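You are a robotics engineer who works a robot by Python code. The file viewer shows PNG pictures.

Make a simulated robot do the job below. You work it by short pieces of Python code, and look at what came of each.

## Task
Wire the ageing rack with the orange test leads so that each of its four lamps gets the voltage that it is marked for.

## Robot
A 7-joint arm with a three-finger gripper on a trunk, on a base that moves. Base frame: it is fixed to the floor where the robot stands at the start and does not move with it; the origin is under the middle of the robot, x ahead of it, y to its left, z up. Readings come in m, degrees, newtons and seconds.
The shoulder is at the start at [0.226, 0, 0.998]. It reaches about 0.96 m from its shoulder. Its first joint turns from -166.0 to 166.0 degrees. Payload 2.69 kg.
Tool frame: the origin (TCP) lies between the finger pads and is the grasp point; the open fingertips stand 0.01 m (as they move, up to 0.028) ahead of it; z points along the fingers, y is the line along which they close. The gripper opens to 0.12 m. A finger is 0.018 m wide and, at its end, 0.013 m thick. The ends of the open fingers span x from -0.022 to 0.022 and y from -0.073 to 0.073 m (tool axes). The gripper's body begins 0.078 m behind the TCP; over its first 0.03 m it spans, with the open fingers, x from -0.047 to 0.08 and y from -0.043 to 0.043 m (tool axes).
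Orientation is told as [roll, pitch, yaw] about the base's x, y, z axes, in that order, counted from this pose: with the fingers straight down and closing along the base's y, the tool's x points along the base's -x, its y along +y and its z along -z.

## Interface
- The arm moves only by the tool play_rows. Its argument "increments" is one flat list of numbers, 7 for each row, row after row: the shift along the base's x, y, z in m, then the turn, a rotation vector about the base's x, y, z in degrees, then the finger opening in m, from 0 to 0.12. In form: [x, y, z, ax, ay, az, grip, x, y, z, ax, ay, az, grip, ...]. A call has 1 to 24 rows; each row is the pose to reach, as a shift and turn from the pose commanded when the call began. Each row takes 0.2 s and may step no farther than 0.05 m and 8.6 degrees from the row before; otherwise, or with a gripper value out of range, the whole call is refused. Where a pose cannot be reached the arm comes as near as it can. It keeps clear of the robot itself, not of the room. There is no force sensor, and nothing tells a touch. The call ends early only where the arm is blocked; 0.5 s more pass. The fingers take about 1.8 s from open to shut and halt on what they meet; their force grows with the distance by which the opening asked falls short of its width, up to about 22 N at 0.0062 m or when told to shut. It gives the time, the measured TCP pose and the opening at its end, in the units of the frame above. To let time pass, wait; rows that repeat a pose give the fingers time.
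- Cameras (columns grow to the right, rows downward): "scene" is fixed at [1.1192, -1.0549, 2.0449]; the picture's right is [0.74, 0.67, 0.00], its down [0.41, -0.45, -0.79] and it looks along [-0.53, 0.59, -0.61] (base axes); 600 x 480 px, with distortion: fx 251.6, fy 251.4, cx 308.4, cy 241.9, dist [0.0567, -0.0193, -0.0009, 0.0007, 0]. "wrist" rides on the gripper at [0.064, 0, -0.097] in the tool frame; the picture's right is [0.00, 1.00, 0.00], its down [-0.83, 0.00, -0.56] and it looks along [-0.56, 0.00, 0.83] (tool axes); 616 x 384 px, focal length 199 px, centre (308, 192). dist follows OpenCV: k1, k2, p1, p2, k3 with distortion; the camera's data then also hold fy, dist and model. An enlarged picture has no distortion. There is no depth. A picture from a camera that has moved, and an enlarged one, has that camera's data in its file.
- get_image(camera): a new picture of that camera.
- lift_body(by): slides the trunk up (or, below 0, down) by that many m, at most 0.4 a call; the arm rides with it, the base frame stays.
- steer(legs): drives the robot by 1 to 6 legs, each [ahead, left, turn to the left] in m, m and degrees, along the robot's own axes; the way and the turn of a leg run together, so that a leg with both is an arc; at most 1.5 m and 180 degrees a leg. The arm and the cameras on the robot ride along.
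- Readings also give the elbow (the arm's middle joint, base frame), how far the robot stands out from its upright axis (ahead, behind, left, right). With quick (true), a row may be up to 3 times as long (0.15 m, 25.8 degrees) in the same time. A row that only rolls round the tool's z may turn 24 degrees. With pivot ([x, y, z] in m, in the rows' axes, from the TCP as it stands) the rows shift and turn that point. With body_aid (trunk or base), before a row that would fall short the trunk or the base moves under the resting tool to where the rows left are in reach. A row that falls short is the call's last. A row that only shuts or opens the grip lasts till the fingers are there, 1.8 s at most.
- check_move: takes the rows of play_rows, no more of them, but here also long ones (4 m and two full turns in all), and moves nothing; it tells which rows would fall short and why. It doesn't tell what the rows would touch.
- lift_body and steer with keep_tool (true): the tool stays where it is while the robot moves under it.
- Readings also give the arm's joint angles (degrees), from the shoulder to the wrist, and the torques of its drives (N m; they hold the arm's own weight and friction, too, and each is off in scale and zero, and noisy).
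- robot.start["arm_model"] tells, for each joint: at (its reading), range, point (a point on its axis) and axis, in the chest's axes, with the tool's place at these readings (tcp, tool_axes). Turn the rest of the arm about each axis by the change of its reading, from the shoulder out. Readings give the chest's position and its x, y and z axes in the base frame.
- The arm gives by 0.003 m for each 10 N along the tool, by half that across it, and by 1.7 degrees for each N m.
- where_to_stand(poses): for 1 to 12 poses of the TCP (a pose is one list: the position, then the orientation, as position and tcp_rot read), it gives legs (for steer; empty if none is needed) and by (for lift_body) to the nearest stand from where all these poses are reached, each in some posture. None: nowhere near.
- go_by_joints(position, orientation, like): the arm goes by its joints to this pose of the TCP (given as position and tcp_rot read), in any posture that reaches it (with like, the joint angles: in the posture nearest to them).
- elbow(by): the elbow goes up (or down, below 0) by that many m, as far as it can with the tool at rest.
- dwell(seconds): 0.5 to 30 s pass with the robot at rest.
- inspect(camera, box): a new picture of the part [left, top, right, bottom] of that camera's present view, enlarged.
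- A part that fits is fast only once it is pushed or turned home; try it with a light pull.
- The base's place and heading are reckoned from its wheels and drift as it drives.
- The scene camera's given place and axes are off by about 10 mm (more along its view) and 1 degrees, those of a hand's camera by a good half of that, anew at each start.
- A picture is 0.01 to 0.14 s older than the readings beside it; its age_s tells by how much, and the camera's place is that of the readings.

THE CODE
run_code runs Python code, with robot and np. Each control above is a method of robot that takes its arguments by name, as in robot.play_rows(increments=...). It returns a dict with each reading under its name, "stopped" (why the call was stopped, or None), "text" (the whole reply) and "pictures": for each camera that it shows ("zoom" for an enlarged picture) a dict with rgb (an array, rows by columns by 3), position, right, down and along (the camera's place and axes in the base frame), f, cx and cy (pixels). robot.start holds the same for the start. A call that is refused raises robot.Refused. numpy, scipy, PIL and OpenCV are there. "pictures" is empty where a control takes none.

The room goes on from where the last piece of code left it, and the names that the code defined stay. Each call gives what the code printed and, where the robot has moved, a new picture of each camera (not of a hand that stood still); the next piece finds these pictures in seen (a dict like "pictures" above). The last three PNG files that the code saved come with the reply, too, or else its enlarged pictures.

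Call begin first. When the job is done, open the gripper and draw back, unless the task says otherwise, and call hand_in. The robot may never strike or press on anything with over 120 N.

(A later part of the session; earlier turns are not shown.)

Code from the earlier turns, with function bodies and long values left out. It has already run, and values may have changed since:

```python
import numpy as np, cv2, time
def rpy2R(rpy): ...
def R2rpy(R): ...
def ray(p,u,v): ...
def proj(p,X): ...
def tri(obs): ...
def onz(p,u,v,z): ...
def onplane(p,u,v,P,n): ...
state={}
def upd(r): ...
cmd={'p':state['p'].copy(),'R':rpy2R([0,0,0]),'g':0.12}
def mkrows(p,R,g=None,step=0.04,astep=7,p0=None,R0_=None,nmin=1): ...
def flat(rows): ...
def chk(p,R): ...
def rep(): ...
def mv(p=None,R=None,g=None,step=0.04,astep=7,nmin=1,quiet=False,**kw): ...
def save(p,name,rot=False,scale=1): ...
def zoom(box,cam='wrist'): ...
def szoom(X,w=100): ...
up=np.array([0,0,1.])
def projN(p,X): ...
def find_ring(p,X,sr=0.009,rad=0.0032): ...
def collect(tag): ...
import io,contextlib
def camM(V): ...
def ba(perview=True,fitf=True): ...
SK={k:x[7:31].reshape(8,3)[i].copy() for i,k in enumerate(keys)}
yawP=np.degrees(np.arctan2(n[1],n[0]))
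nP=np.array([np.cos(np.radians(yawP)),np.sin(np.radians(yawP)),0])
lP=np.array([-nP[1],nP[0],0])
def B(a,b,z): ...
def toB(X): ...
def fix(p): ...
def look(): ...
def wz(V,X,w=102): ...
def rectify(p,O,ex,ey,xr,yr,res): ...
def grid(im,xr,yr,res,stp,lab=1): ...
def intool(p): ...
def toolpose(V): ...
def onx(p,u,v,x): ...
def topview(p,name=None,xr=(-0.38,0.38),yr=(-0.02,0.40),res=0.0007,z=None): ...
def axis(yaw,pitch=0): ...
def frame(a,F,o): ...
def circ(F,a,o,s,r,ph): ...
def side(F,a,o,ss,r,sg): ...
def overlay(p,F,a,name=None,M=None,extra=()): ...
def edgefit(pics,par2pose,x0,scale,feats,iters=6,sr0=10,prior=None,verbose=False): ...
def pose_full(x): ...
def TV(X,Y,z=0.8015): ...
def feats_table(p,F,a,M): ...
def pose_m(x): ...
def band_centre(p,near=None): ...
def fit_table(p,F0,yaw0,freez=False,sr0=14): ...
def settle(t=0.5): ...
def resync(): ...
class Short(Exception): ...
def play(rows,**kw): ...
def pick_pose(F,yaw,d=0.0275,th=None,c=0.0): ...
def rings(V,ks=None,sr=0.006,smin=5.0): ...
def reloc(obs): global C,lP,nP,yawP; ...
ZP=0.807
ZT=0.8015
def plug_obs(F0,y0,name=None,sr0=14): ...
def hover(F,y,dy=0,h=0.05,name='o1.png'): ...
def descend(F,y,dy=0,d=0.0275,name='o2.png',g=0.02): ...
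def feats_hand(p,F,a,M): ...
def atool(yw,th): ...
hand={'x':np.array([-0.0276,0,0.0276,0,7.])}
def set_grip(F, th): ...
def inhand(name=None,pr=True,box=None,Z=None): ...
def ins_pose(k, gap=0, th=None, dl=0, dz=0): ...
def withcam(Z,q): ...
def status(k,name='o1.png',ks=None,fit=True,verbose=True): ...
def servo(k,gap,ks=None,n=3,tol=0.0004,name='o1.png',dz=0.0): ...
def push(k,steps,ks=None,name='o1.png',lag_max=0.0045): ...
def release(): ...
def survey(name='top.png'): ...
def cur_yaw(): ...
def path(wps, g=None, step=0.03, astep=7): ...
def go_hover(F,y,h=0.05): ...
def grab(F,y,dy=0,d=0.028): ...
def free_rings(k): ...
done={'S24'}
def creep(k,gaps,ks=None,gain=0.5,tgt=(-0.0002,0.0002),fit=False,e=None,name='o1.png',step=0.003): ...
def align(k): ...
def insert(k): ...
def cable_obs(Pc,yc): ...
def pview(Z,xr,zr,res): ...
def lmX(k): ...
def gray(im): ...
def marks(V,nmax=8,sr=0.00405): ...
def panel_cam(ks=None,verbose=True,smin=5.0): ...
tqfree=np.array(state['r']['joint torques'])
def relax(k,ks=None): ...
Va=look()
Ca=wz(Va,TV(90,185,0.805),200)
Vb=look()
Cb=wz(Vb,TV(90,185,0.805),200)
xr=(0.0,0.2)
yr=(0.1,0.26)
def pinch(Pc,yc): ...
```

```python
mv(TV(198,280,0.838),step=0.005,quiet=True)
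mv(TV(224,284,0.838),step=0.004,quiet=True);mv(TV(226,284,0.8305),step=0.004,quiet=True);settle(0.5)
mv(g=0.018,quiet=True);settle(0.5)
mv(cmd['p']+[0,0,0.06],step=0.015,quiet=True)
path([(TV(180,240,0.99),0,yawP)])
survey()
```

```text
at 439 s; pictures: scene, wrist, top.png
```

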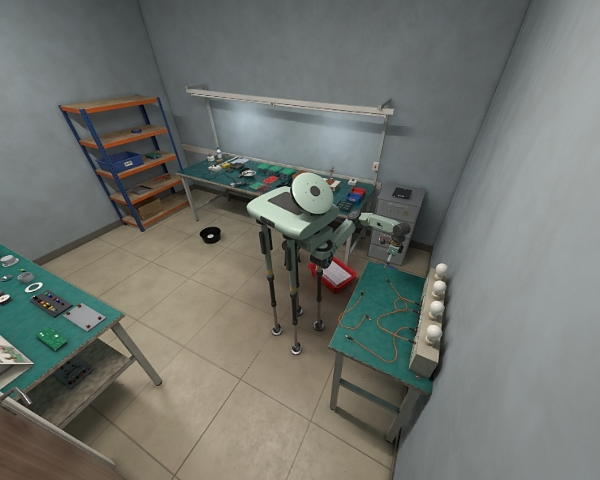

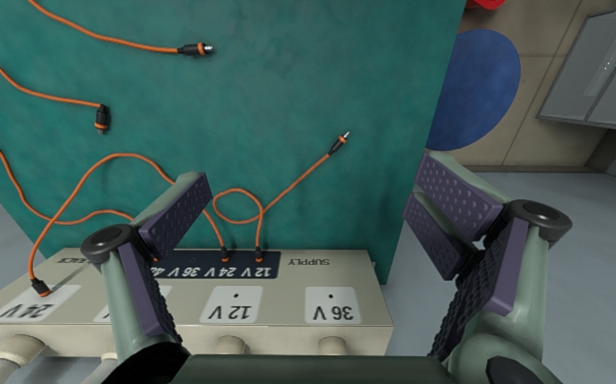

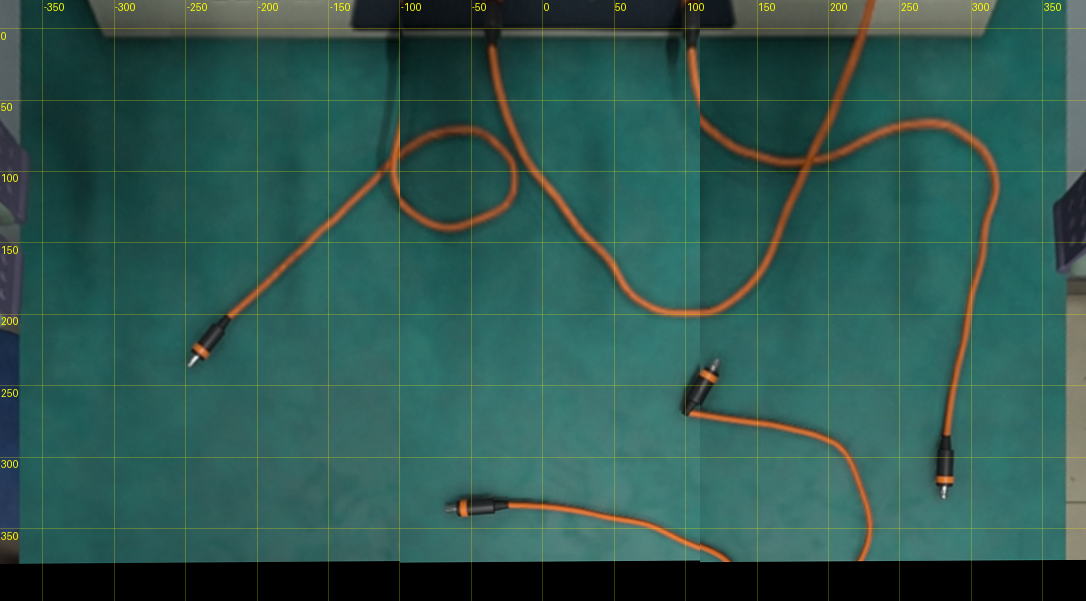

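```python
FC1,yC1=go_hover(TV(118,239,ZP),yawP-30)
```

```text
plug [-0.2401 -0.1169  0.807 ] yaw -15.6 e 0.32 | free z 0.8062 | in tool [-21.4  -1.6  76.5] | tool z cam 0.8795 read 0.8808 cmd 0.8813 tq [7.9, -14.06, -3.42]
t 443.7 p [ 0.7599 -0.1438  0.8808] rpy [  0.1  -6.9 -15.2] open 0.0295 err mm [-1.0097  1.1006 -0.4776] rot [ 0.1219  0.0707 -0.1591] 
 q [-62.4, 104.4, 76.6, 130.2, 76.1, 86.6, 125.7] tq [0.1, 7.9, -14.06, -3.42, 0.19, -0.04, 0.11] elbow [0.5748, 0.1888, 1.0982]
at 444 s; pictures: scene, wrist, o1.png
```

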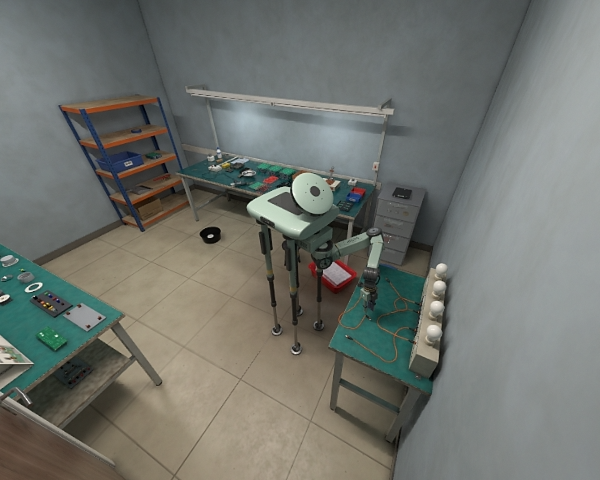

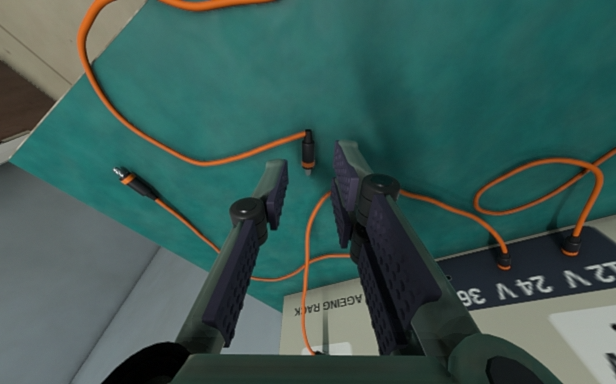

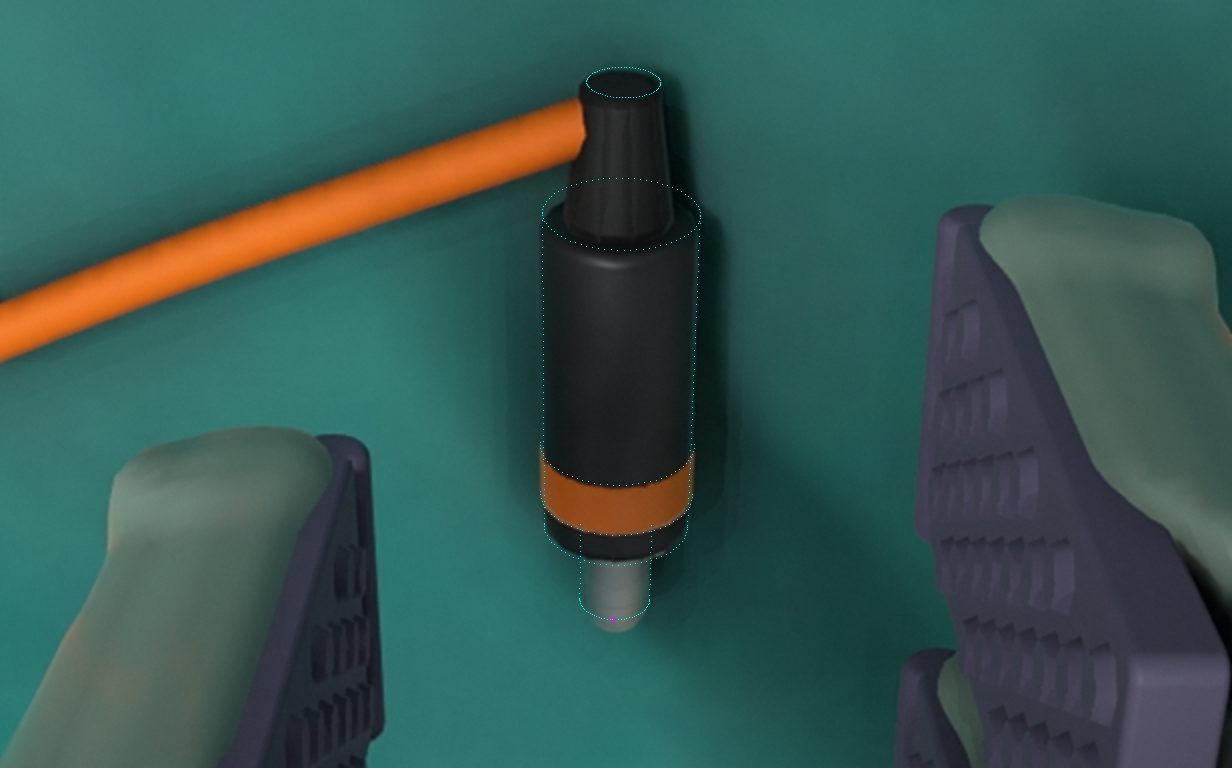

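```python
p,R=pick_pose(FC1,yC1,d=0.0105,th=0,c=0.001)
mv(p+[0,0,0.015],R,g=0.02,step=0.012,quiet=True);settle(0.5)
V=look();tp,_=toolpose(V);off=(cmd['p']-tp)*[1,1,0]
mv(p+0.6*off,R,step=0.005,quiet=True);settle(0.5)
mv(g=0.0,quiet=True);settle(0.8);rep()
mv(cmd['p']+[0,0,0.02],step=0.008,quiet=True)
if state['open']>0.009:
    path([(TV(85,250,0.85),0,yawP+25),(TV(50,255,0.85),0,yawP+70),(TV(35,255,0.85),0,yawP+75)],step=0.006,astep=4)
    mv(TV(35,255,0.8295),step=0.005,quiet=True);settle(0.5)
    mv(g=0.02,quiet=True);settle(0.8)
    mv(cmd['p']+[0,0,0.05],step=0.012,quiet=True);settle(0.5)
save(szoom(TV(100,280,0.83),80),'s.png',scale=1.5)
```

```text
t 448.5 p [ 0.7782 -0.1493  0.8304] rpy [  0.3  -0.1 -15.7] open 0.0116 err mm [-0.2076  0.5188  0.6   ] rot [ 0.2619 -0.1773 -0.0822] 
 q [-55.9, 101.9, 85.8, 123.9, 78.0, 87.0, 127.9] tq [-0.14, 8.68, -15.1, -1.81, 0.01, 0.12, 0.11] elbow [0.6106, 0.1675, 1.0799]
at 461 s; pictures: scene, wrist, s.png
```

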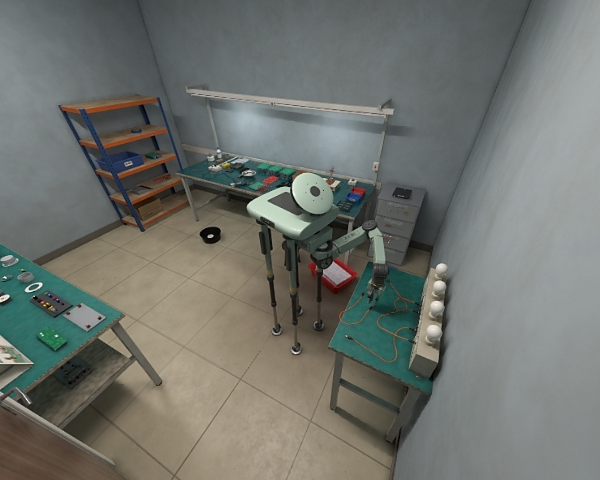

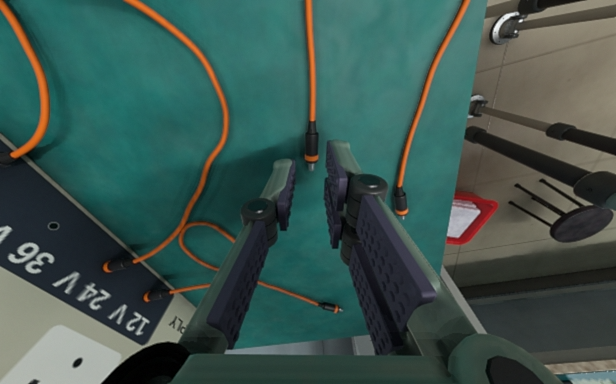

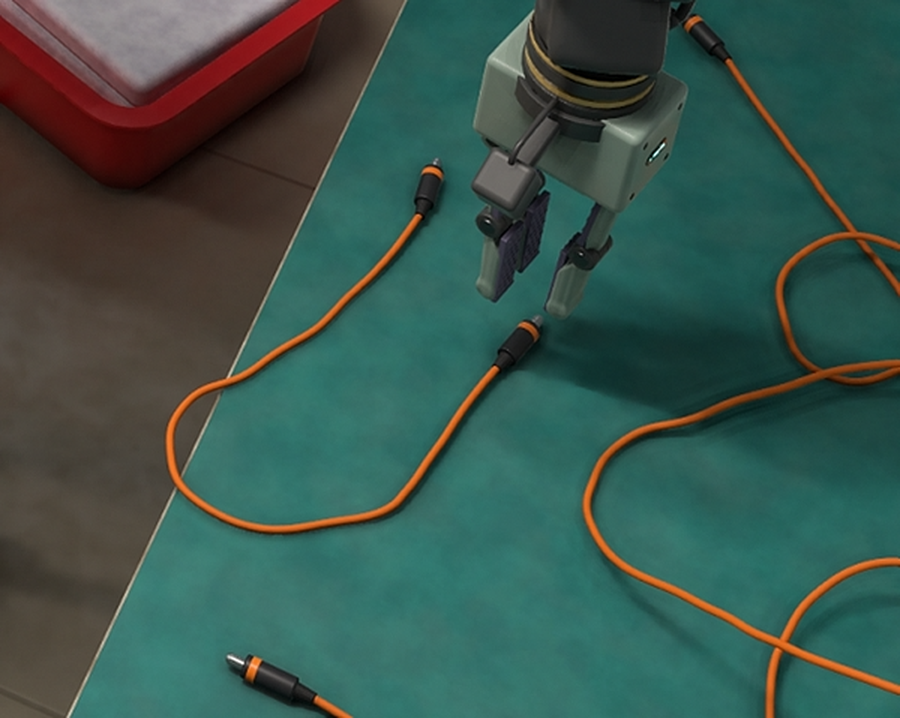

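```python
F0=TV(35,255,ZP)+0.0105*axis(yawP+75)
p,R=pick_pose(F0,yawP+75);mv(p+[0,0,0.05],R,g=0.03,quiet=True);settle(0.6)
FC1,yC1,V,Z=plug_obs(F0,yawP+75,'o1.png',sr0=25)
grab(FC1,yC1,d=0.0285)
if 0.010<state['open']<0.013:
    p,R=ins_pose('S36',0.03)
    path([(TV(35,225,0.89),-7,60),(TV(30,150,0.895),-8,25),(TV(32,90,0.885),-9,yawP),(p+[0,0,0.004],-9.5,yawP)],step=0.012,astep=5)
    settle(0.6);e=status('S36',ks=[j for j in SK if j not in done])
save(szoom(TV(30,180,0.83),100),'s.png',scale=1.5)
```

```text
plug [-0.2522 -0.0215  0.807 ] yaw 90.0 e 0.42 | free z 0.8063 | in tool [-23.9   1.5  79. ] | tool z cam 0.8817 read 0.8827 cmd 0.8813 tq [8.09, -13.82, -3.6]
  plug [-0.2517 -0.0214  0.807 ] yaw 89.8 e 0.66 | free z 0.8071 | in tool [-24.    0.3  44.7] | tool z cam 0.8485 read 0.8459 cmd 0.8473 tq [8.31, -14.11, -2.58]
  plug [-0.2522 -0.0222  0.807 ] yaw 89.9 e 0.66 | free z 0.8068 | in tool [-26.1   0.2  36.4] | tool z cam 0.8396 read 0.8397 cmd 0.8383 tq [8.44, -13.91, -2.61]
  plug [-0.2511 -0.0243  0.807 ] yaw 89.7 e 0.82 | free z 0.8057 | in tool [-27.8  -1.2  31.3] | tool z cam 0.8333 read 0.8340 cmd 0.8333 tq [8.03, -14.11, -2.7]
  plug [-0.2524 -0.0227  0.807 ] yaw 89.7 e 0.83 | free z 0.8060 | in tool [-29.5   0.5  28. ] | tool z cam 0.8302 read 0.8310 cmd 0.8303 tq [8.43, -14.04, -2.41]
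  plug [-0.2524 -0.0227  0.807 ] yaw 89.7 e 0.88 | free z 0.8062 | in tool [-29.4   0.5  27.6] | tool z cam 0.8300 read 0.8308 cmd 0.8288 tq [7.47, -12.36, -2.23]
  dq [ 0.19 -0.56  1.75  0.47  0.   -0.26 -0.01]
  in hand F [-30.01  -0.01  27.87] yaw -0.0 tilt 6.7 e 0.50 tip [-39.    -0.01  28.93] open 0.0114
  in hand F [-30.03   0.01  27.91] yaw -0.2 tilt 6.8 e 0.39 tip [-39.02  -0.02  28.98] open 0.0114
t 471.9 p [ 0.7528 -0.097   0.8583] rpy [ 0.3 -7.  89.6] open 0.0114 err mm [-0.1552  1.3014 -0.4776] rot [ 0.0018  0.2978 -0.0559] 
 q [-62.7, 108.5, 83.3, 127.8, 74.0, 90.4, 25.6] tq [-0.1, 8.03, -13.91, -3.09, 0.14, 0.25, 0.1] elbow [0.5731, 0.1833, 1.1202]
  marks ['S36', 'L12', (48, 859), (112, 859), (-80, 859), (-108, 859), (175, 835), (215, 835)] corr [-0.18  0.3   0.29 -0.    0.05 -0.05] res [ 0.3  1.  -0.7 -0.2  0.  -0.3 -0.  -0.   1.1 -0.1  1.3 -0.  -0.5 -0.1 -0.  -0.2]
  in hand F [-30.01   0.05  27.9 ] yaw 0.0 tilt 6.8 e 0.53 tip [-39.     0.06  28.97] open 0.0114
S36: tip in/left/up mm [-29.65  -0.57   4.29] plug yaw 0.0 pitch 2.4 tool pitch -9.2 | cmd-tool [-0.5  0.6 -0.5] tq [-0.2, 11.64, -16.53, -1.39, 0.27, -0.06, 0.1]
at 482 s; pictures: scene, wrist, o2.png, o1.png, s.png
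```

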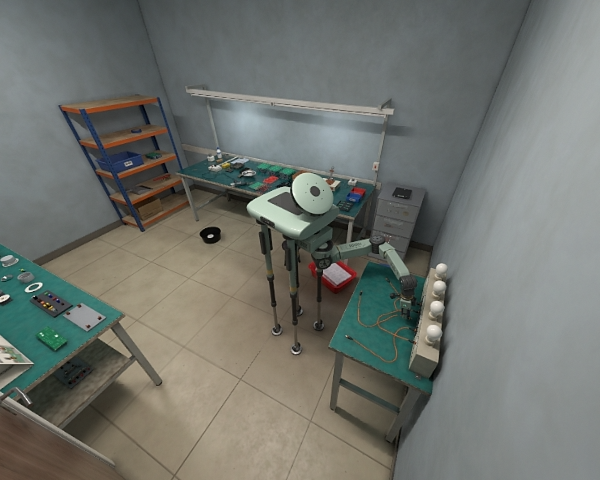

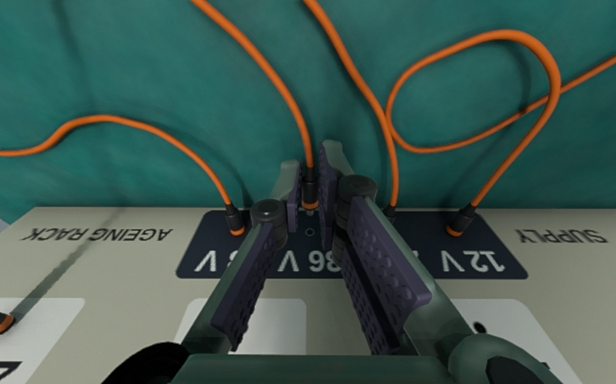

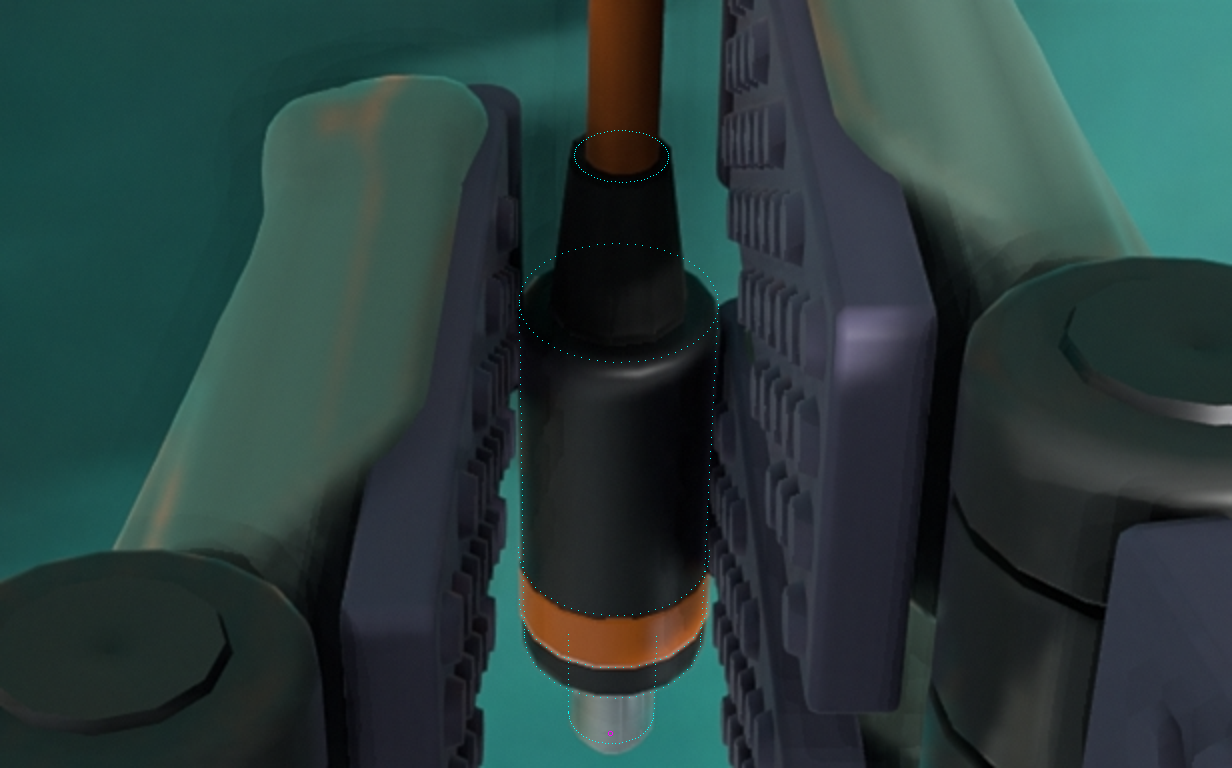

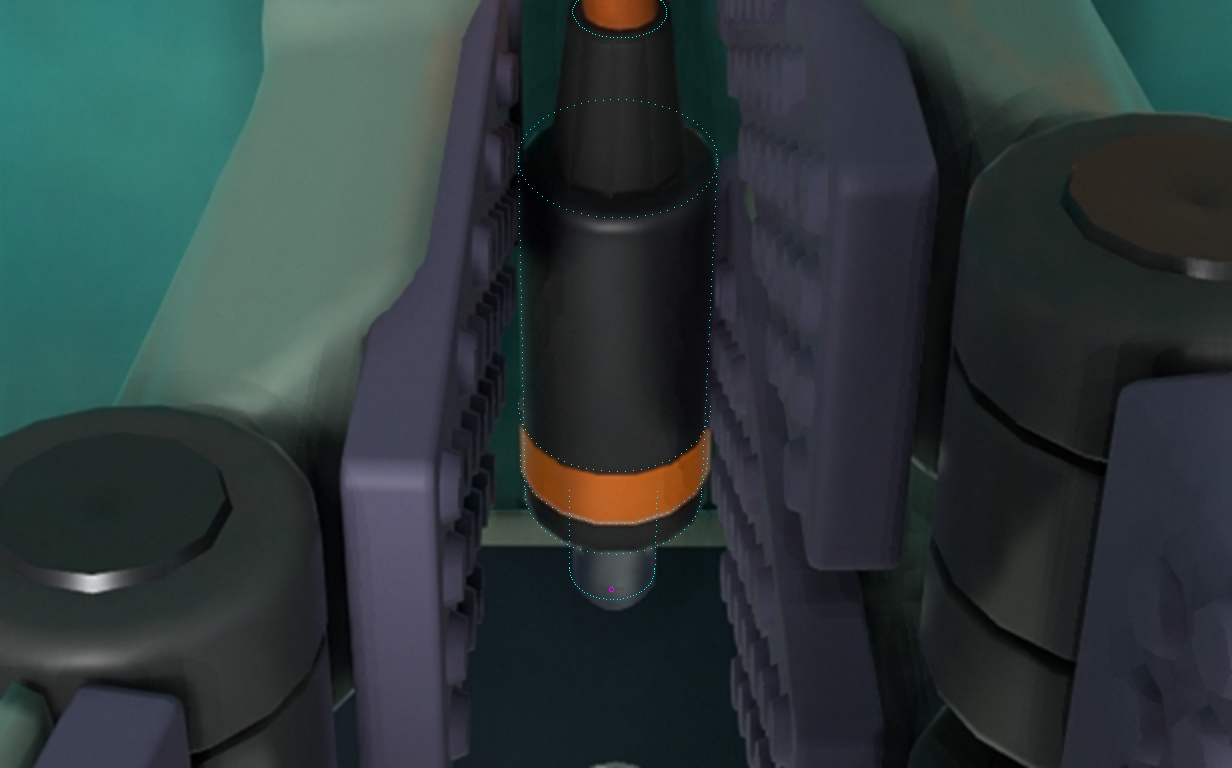

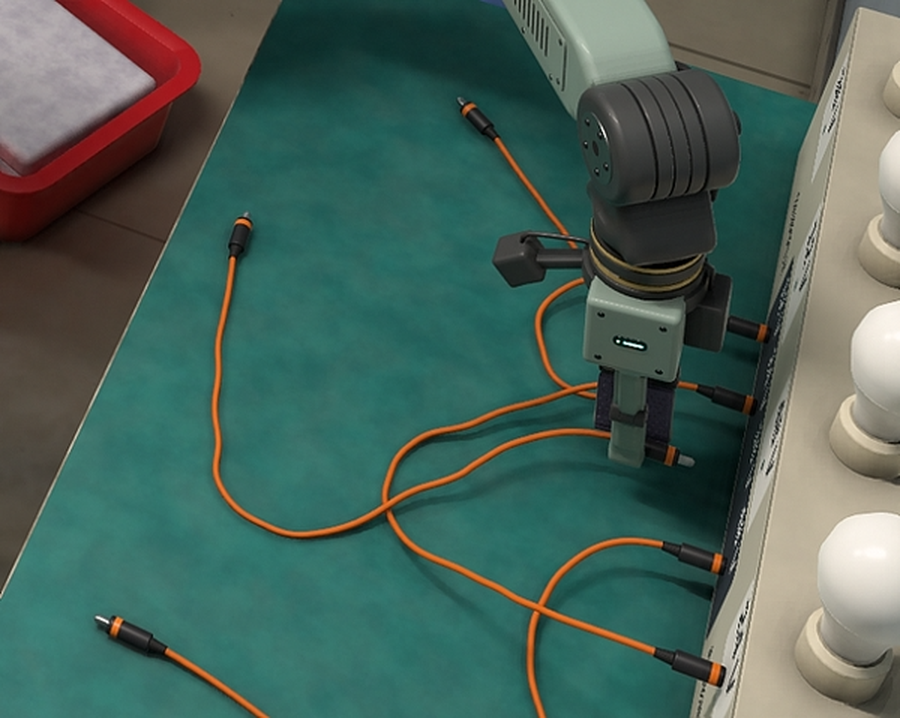

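```python
def insert(k):
    ks=free_rings(k);q,V=panel_cam(ks,False);tp,_=toolpose(q);lag0=(cmd['p']-tp)@nP;last=-1;x0=hand['x'][0]
    for i in range(16):
        s=0.0035 if i==0 else (0.002 if last<0.007 else 0.0012)
        mv(cmd['p']+s*nP,step=0.0012,quiet=True);settle(0.5)
        with contextlib.redirect_stdout(io.StringIO()): e=status(k,'o1.png',ks,fit=True,verbose=False)
        q,V=panel_cam(ks,False);tp,_=toolpose(q);lag=(cmd['p']-tp)@nP-lag0;slip=hand['x'][0]-x0
        dq=np.array(state['r']['joint torques'])-tqfree;T=np.hypot(dq[4],dq[5])
        print('  in',np.round(e*1000,2),'lag %.1f slip %.1f tilt %.1f T %.2f'%(lag*1000,slip*1000,hand['x'][4],T))
        if e[0]>0.008 and e[0]-last<0.0003 and (T>3.4 or slip>0.0005): print('HOME');return True
        if (e[0]<0.001 and lag>0.003) or lag>0.0075 or slip>0.0015 or abs(hand['x'][4]-7)>6: print('HALT lag',lag,'slip',slip);return False
        last=e[0]
    return False
def quiet(f,*a,n=3,**k):
    s=io.StringIO()
    try:
        with contextlib.redirect_stdout(s): r=f(*a,**k)
    finally: print('\n'.join(s.getvalue().splitlines()[-n:]))
    return r
mv(R=rpy2R([0,-9.2,yawP]),quiet=True);settle(0.5)
e=quiet(align,'S36');tqfree=np.array(state['r']['joint torques']);ok=insert('S36')
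if ok: e=quiet(relax,'S36')
```

```text
S36: tip in/left/up mm [-8.91 -0.7   0.89] plug yaw -0.2 pitch 2.7 tool pitch -9.3 | cmd-tool [-0.9  0.2 -0.7] tq [-0.38, 12.44, -16.86, -1.0, 0.28, -0.05, 0.08]
S36: tip in/left/up mm [-5.19 -1.07  0.81] plug yaw -0.2 pitch 2.7 tool pitch -9.3 | cmd-tool [-0.8  0.8 -1. ] tq [0.07, 12.37, -16.94, -1.02, 0.25, -0.09, 0.07]
S36: tip in/left/up mm [-2.41 -0.71 -0.16] plug yaw -0.2 pitch 2.7 tool pitch -9.3 | cmd-tool [-0.8  0.9 -0.3] tq [-0.13, 12.27, -16.78, -1.25, 0.25, -0.05, 0.12]
  in [-0.47 -0.31  0.44] lag 1.4 slip -0.0 tilt 5.8 T 0.15
  in [ 1.85 -0.19  0.5 ] lag 1.0 slip -0.0 tilt 5.7 T 0.88
  in [ 3.05 -0.11  0.54] lag 1.7 slip -0.0 tilt 5.6 T 1.45
  in [ 4.24 -0.14  0.53] lag 2.4 slip -0.0 tilt 5.3 T 2.19
  in [ 4.56 -0.18  0.36] lag 4.1 slip -0.1 tilt 5.3 T 2.40
  in [ 7.79 -0.08  0.81] lag 2.9 slip -0.0 tilt 4.9 T 2.00
  in [ 8.35 -0.08  0.83] lag 3.5 slip -0.0 tilt 4.9 T 2.27
  in [ 8.4  -0.13  0.81] lag 4.6 slip -0.0 tilt 4.8 T 3.03
  in [ 8.46 -0.19  0.8 ] lag 5.5 slip 0.2 tilt 4.8 T 3.90
HOME
  pull torque 0.65 depth 0.008377478276039255 was 0.008459863489455568
  in hand F [-29.83  -0.05  27.08] yaw -0.2 tilt 4.8 e 0.53 tip [-38.85  -0.08  27.84] open 0.0114
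S36: tip in/left/up mm [ 8.26 -0.05  0.9 ] plug yaw -0.2 pitch 4.3 tool pitch -9.1 | cmd-tool [-0.4  0.2 -0.6] tq [-0.02, 12.5, -16.63, -0.54, 0.13, -0.07, 0.12]
at 507 s; pictures: scene, wrist, o1.png
```

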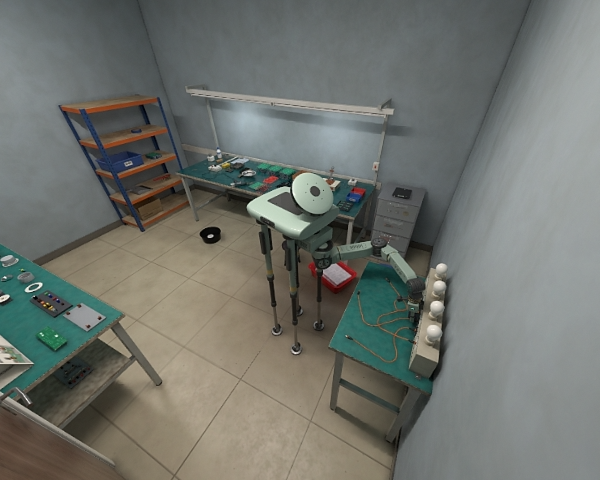

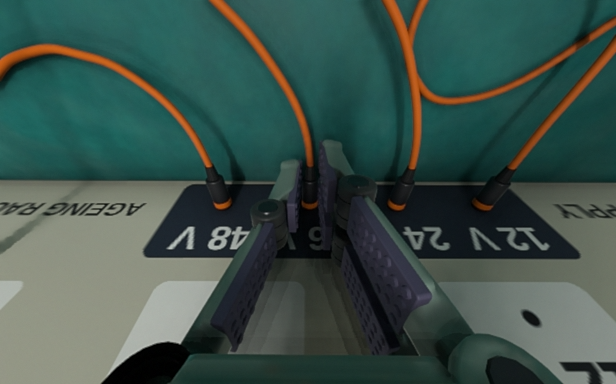

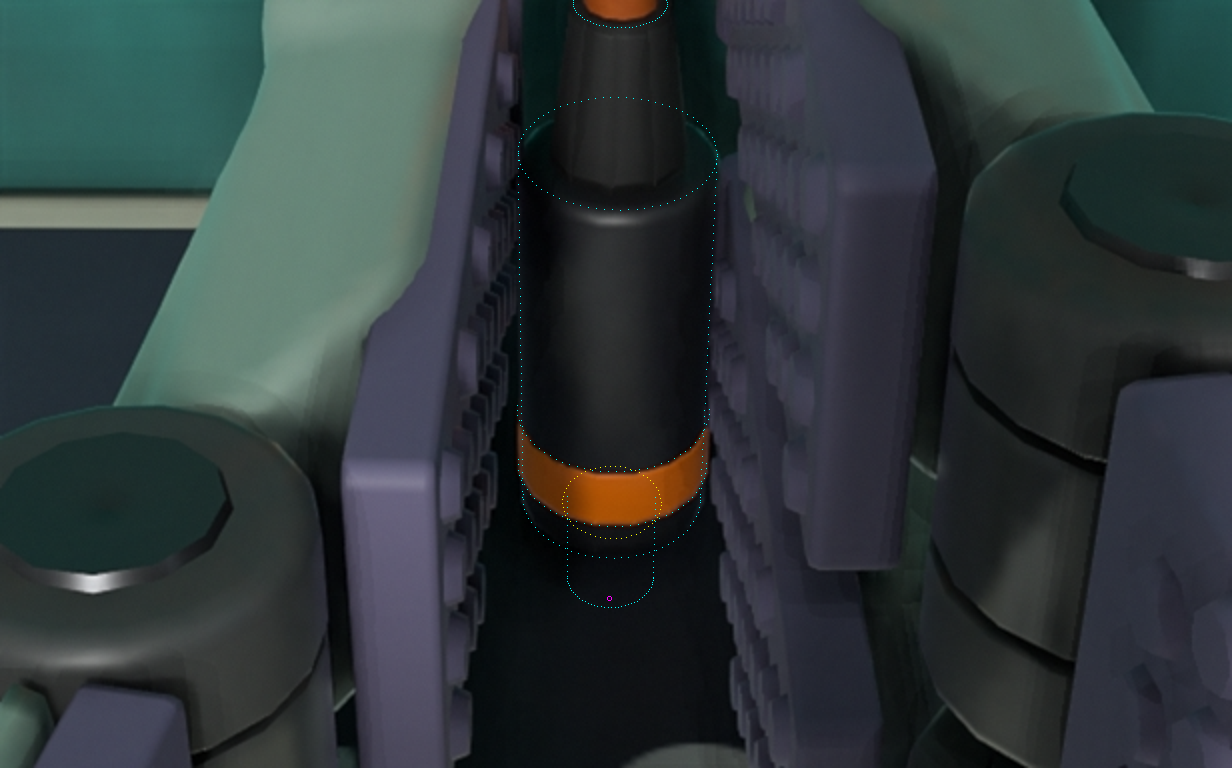

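```python
ks=free_rings('S36')
for dz in (0.0008,0.0008):
    mv(cmd['p']+dz*up+0.0015*nP,step=0.001,quiet=True);settle(0.5);e=status('S36',None,ks,verbose=False)
for s in (0.0015,0.0012,0.001):
    mv(cmd['p']+s*nP,step=0.001,quiet=True);settle(0.5);e=status('S36','o1.png',ks,verbose=False)
    dq=np.array(state['r']['joint torques'])-tqfree
    if np.hypot(dq[4],dq[5])>3.4: break
```

```text
in hand F [-29.85  -0.08  27.12] yaw -0.4 tilt 4.9 e 0.57 tip [-38.87  -0.15  27.89] open 0.0114
S36: tip in/left/up mm [ 8.34 -0.13  0.83] plug yaw -0.4 pitch 4.1 tool pitch -8.9 | cmd-tool [1.  0.3 0.1] tq [0.47, 12.82, -17.11, -2.02, 0.75, -0.86, 0.13]
  in hand F [-29.84  -0.1   27.11] yaw -0.4 tilt 4.9 e 0.54 tip [-38.86  -0.17  27.88] open 0.0114
S36: tip in/left/up mm [ 8.34 -0.16  0.82] plug yaw -0.5 pitch 3.7 tool pitch -8.6 | cmd-tool [2.3 0.2 0.7] tq [-0.35, 13.77, -18.55, -3.28, 1.3, -1.27, 0.1]
  in hand F [-29.48  -0.12  27.71] yaw -0.5 tilt 6.4 e 0.60 tip [-38.48  -0.21  28.72] open 0.0114
S36: tip in/left/up mm [ 8.66 -0.21  0.65] plug yaw -0.6 pitch 1.9 tool pitch -8.4 | cmd-tool [ 3.2  0.2 -0.2] tq [-0.19, 13.44, -18.48, -4.44, 1.73, -2.16, 0.17]
  in hand F [-29.34  -0.17  27.8 ] yaw -0.6 tilt 6.7 e 0.66 tip [-38.33  -0.26  28.85] open 0.0114
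S36: tip in/left/up mm [ 8.71 -0.3   0.57] plug yaw -0.6 pitch 1.3 tool pitch -8.0 | cmd-tool [ 4.   0.3 -0.5] tq [0.29, 13.8, -18.84, -5.7, 2.5, -3.04, 0.15]
at 511 s; pictures: scene, wrist, o1.png
```

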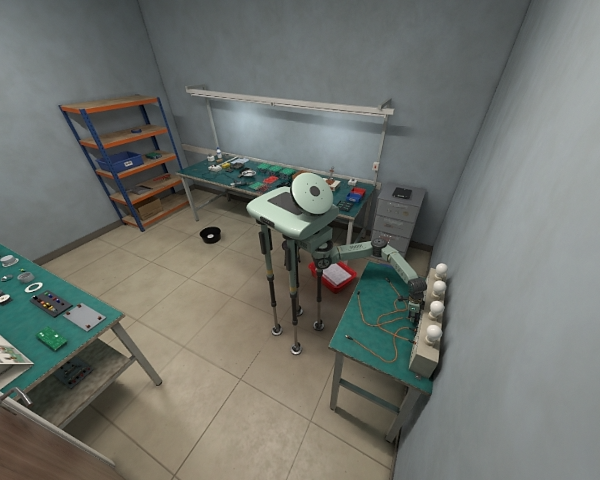

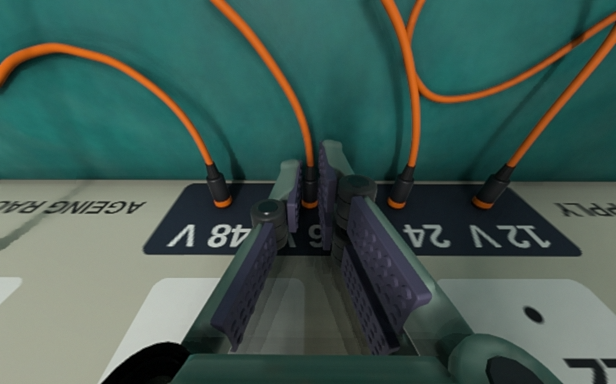

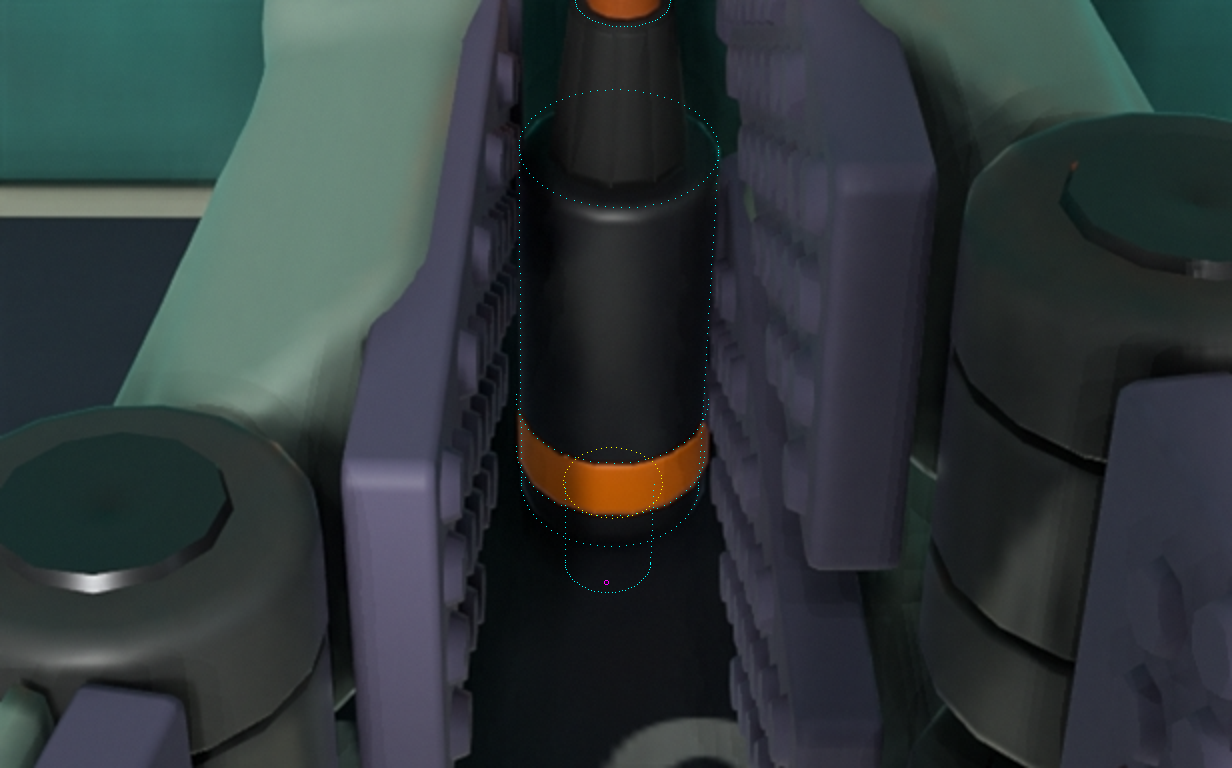

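```python
def ease():
    for i in range(10):
        dq=np.array(state['r']['joint torques'])-tqfree
        if dq[5]>-0.6: break
        mv(cmd['p']-(0.002 if dq[5]<-1.6 else 0.001)*nP,step=0.001,quiet=True);settle(0.5)
ease();e=status('S36',None,ks,verbose=False);done.add('S36');release();survey()
```

```text
in hand F [-29.25  -0.16  27.92] yaw -0.4 tilt 7.1 e 0.62 tip [-38.23  -0.23  29.04] open 0.0114
S36: tip in/left/up mm [ 8.58 -0.23  0.75] plug yaw -0.5 pitch 1.7 tool pitch -8.8 | cmd-tool [-0.6  0.2 -0.3] tq [0.23, 13.25, -18.45, -0.93, 0.36, -0.42, 0.15]
at 525 s; pictures: scene, wrist, top.png
```

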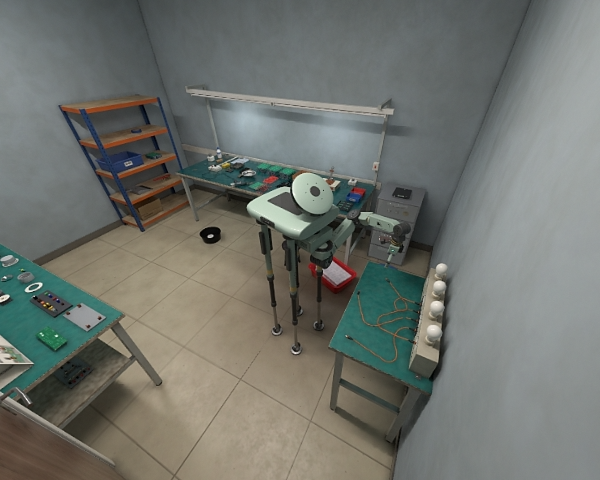

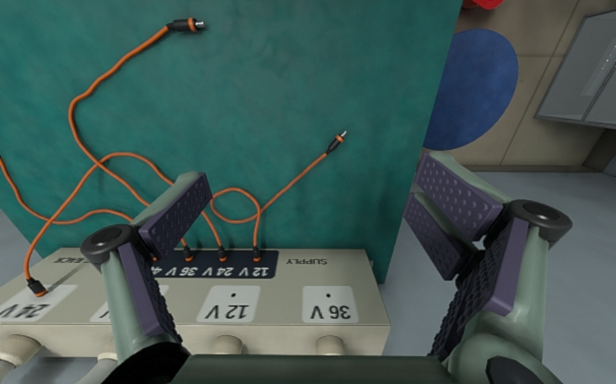

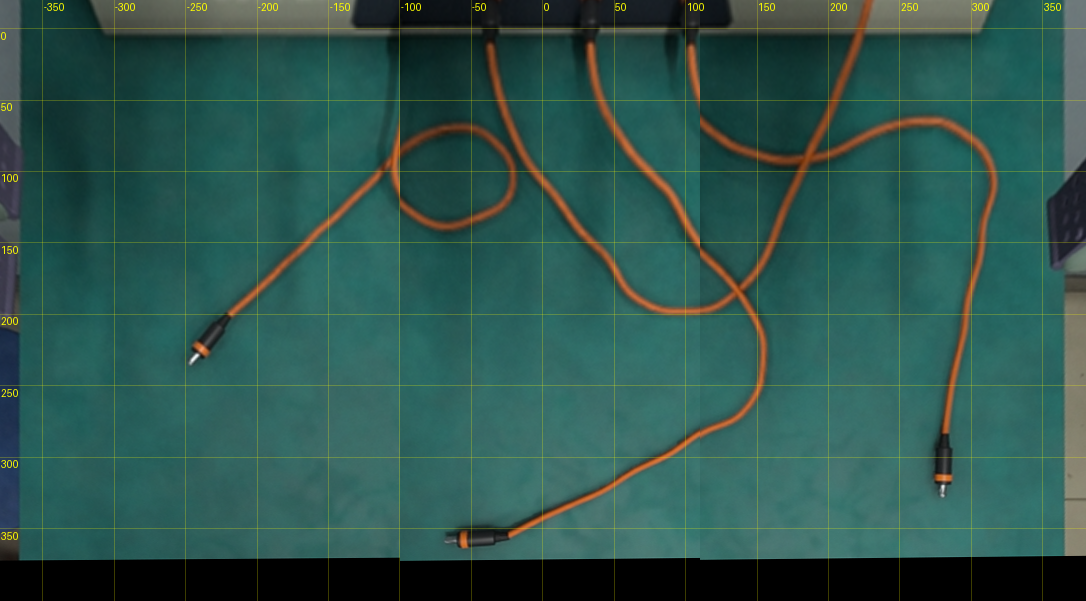

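```python
FA2,yA2=go_hover(TV(-243,229,ZP),yawP+140.5)
```

```text
plug [-0.229   0.2442  0.807 ] yaw 155.5 e 0.76 | free z 0.8072 | in tool [-22.2  -1.8  76.8] | tool z cam 0.8808 read 0.8804 cmd 0.8813 tq [10.53, -15.6, -3.09]
t 532.6 p [0.7335 0.185  0.8804] rpy [  0.1  -6.9 155.7] open 0.0301 err mm [-0.9805 -0.8709 -0.8776] rot [-0.1317 -0.05    0.2409] 
 q [-92.4, 107.1, 85.4, 108.4, 73.2, 95.7, 8.3] tq [-0.23, 10.53, -15.6, -3.09, 0.05, 0.29, 0.09] elbow [0.4039, 0.2398, 1.1072]
at 533 s; pictures: scene, wrist, o1.png
```

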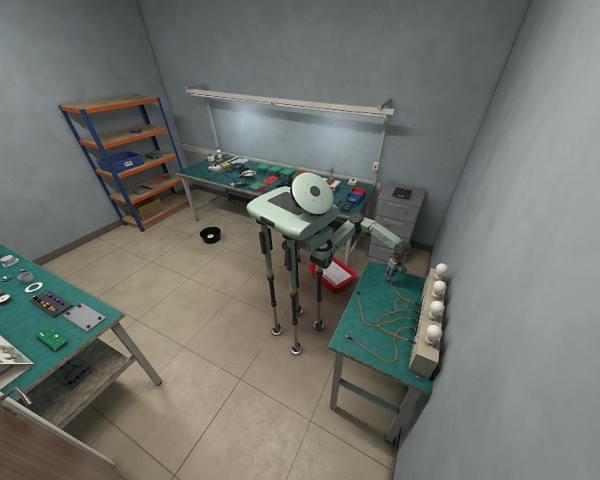

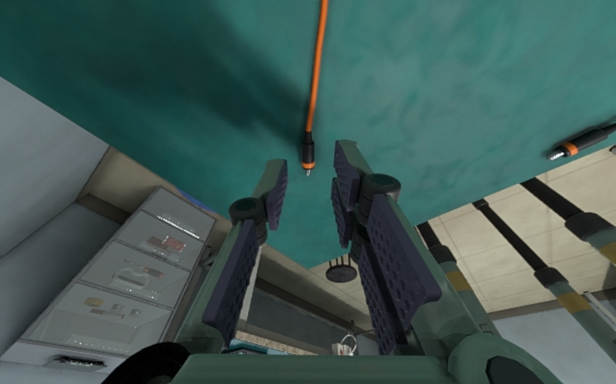

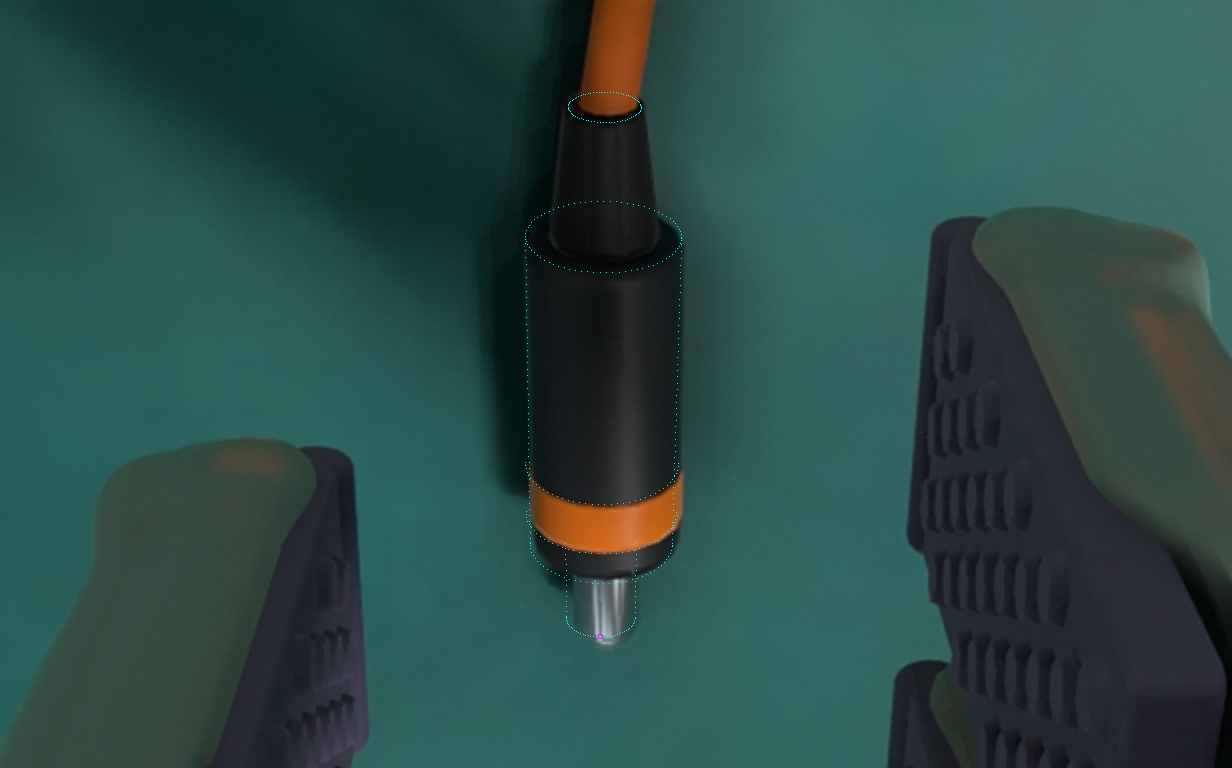

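```python
quiet(grab,FA2,yA2,d=0.0275,n=6)
if 0.010<state['open']<0.013:
    p,R=ins_pose('L12',0.03,th=8.0)
    path([(TV(-205,185,0.89),-7,125),(TV(-175,150,0.915),-7,75),(TV(-125,115,0.93),-7.5,35),(p+[0,0,0.002],-8.2,yawP)],step=0.012,astep=4)
    settle(0.6);e=status('L12',ks=[j for j in SK if j not in done])
save(szoom(TV(-80,100,0.87),80),'s.png',scale=1.5)
```

```text
plug [-0.2299  0.2437  0.807 ] yaw 155.4 e 1.27 | free z 0.8074 | in tool [-27.5  -0.1  26.8] | tool z cam 0.8307 read 0.8290 cmd 0.8273 tq [9.28, -13.53, -2.29]
  dq [ 0.63 -1.29  2.24 -0.16  0.31 -0.43  0.  ]
  in hand F [-28.23  -0.23  27.5 ] yaw -0.4 tilt 6.3 e 0.40 tip [-37.23  -0.29  28.49] open 0.0115
  in hand F [-28.2   -0.23  27.42] yaw -0.6 tilt 6.0 e 0.32 tip [-37.2   -0.33  28.37] open 0.0115
t 542.7 p [0.737  0.1871 0.8578] rpy [  0.2  -7.3 155.5] open 0.0115 err mm [1.8887 1.8226 0.5224] rot [-0.0557  0.3554  0.1759] 
 q [-91.6, 105.7, 87.9, 108.4, 75.3, 94.2, 8.2] tq [-0.13, 10.22, -15.57, -2.55, 0.07, 0.28, 0.11] elbow [0.4087, 0.2437, 1.1021]
  marks ['L12', 'L48', 'L36', (-206, 931), (62, 931), (-16, 859), (20, 859), (-240, 931), (95, 931)] corr [-0.1  -0.93  0.71  0.01 -0.13 -0.02] res [-0.1  1.   1.5  0.4 -1.1  0.2  1.1 -0.4 -0.5 -0.4  0.1 -0.4 -0.7 -0.7  0.9 -0.4 -0.8 -0.5]
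  in hand F [-28.08  -0.21  27.85] yaw -0.3 tilt 7.2 e 0.49 tip [-37.06  -0.26  28.99] open 0.0115
L12: tip in/left/up mm [-29.94   1.47   0.48] plug yaw -0.1 pitch 1.2 tool pitch -8.4 | cmd-tool [ 0.1 -1.6  1.2] tq [-0.2, 11.88, -16.26, -1.7, 0.19, -0.08, 0.14]
at 552 s; pictures: scene, wrist, o2.png, o1.png, s.png
```

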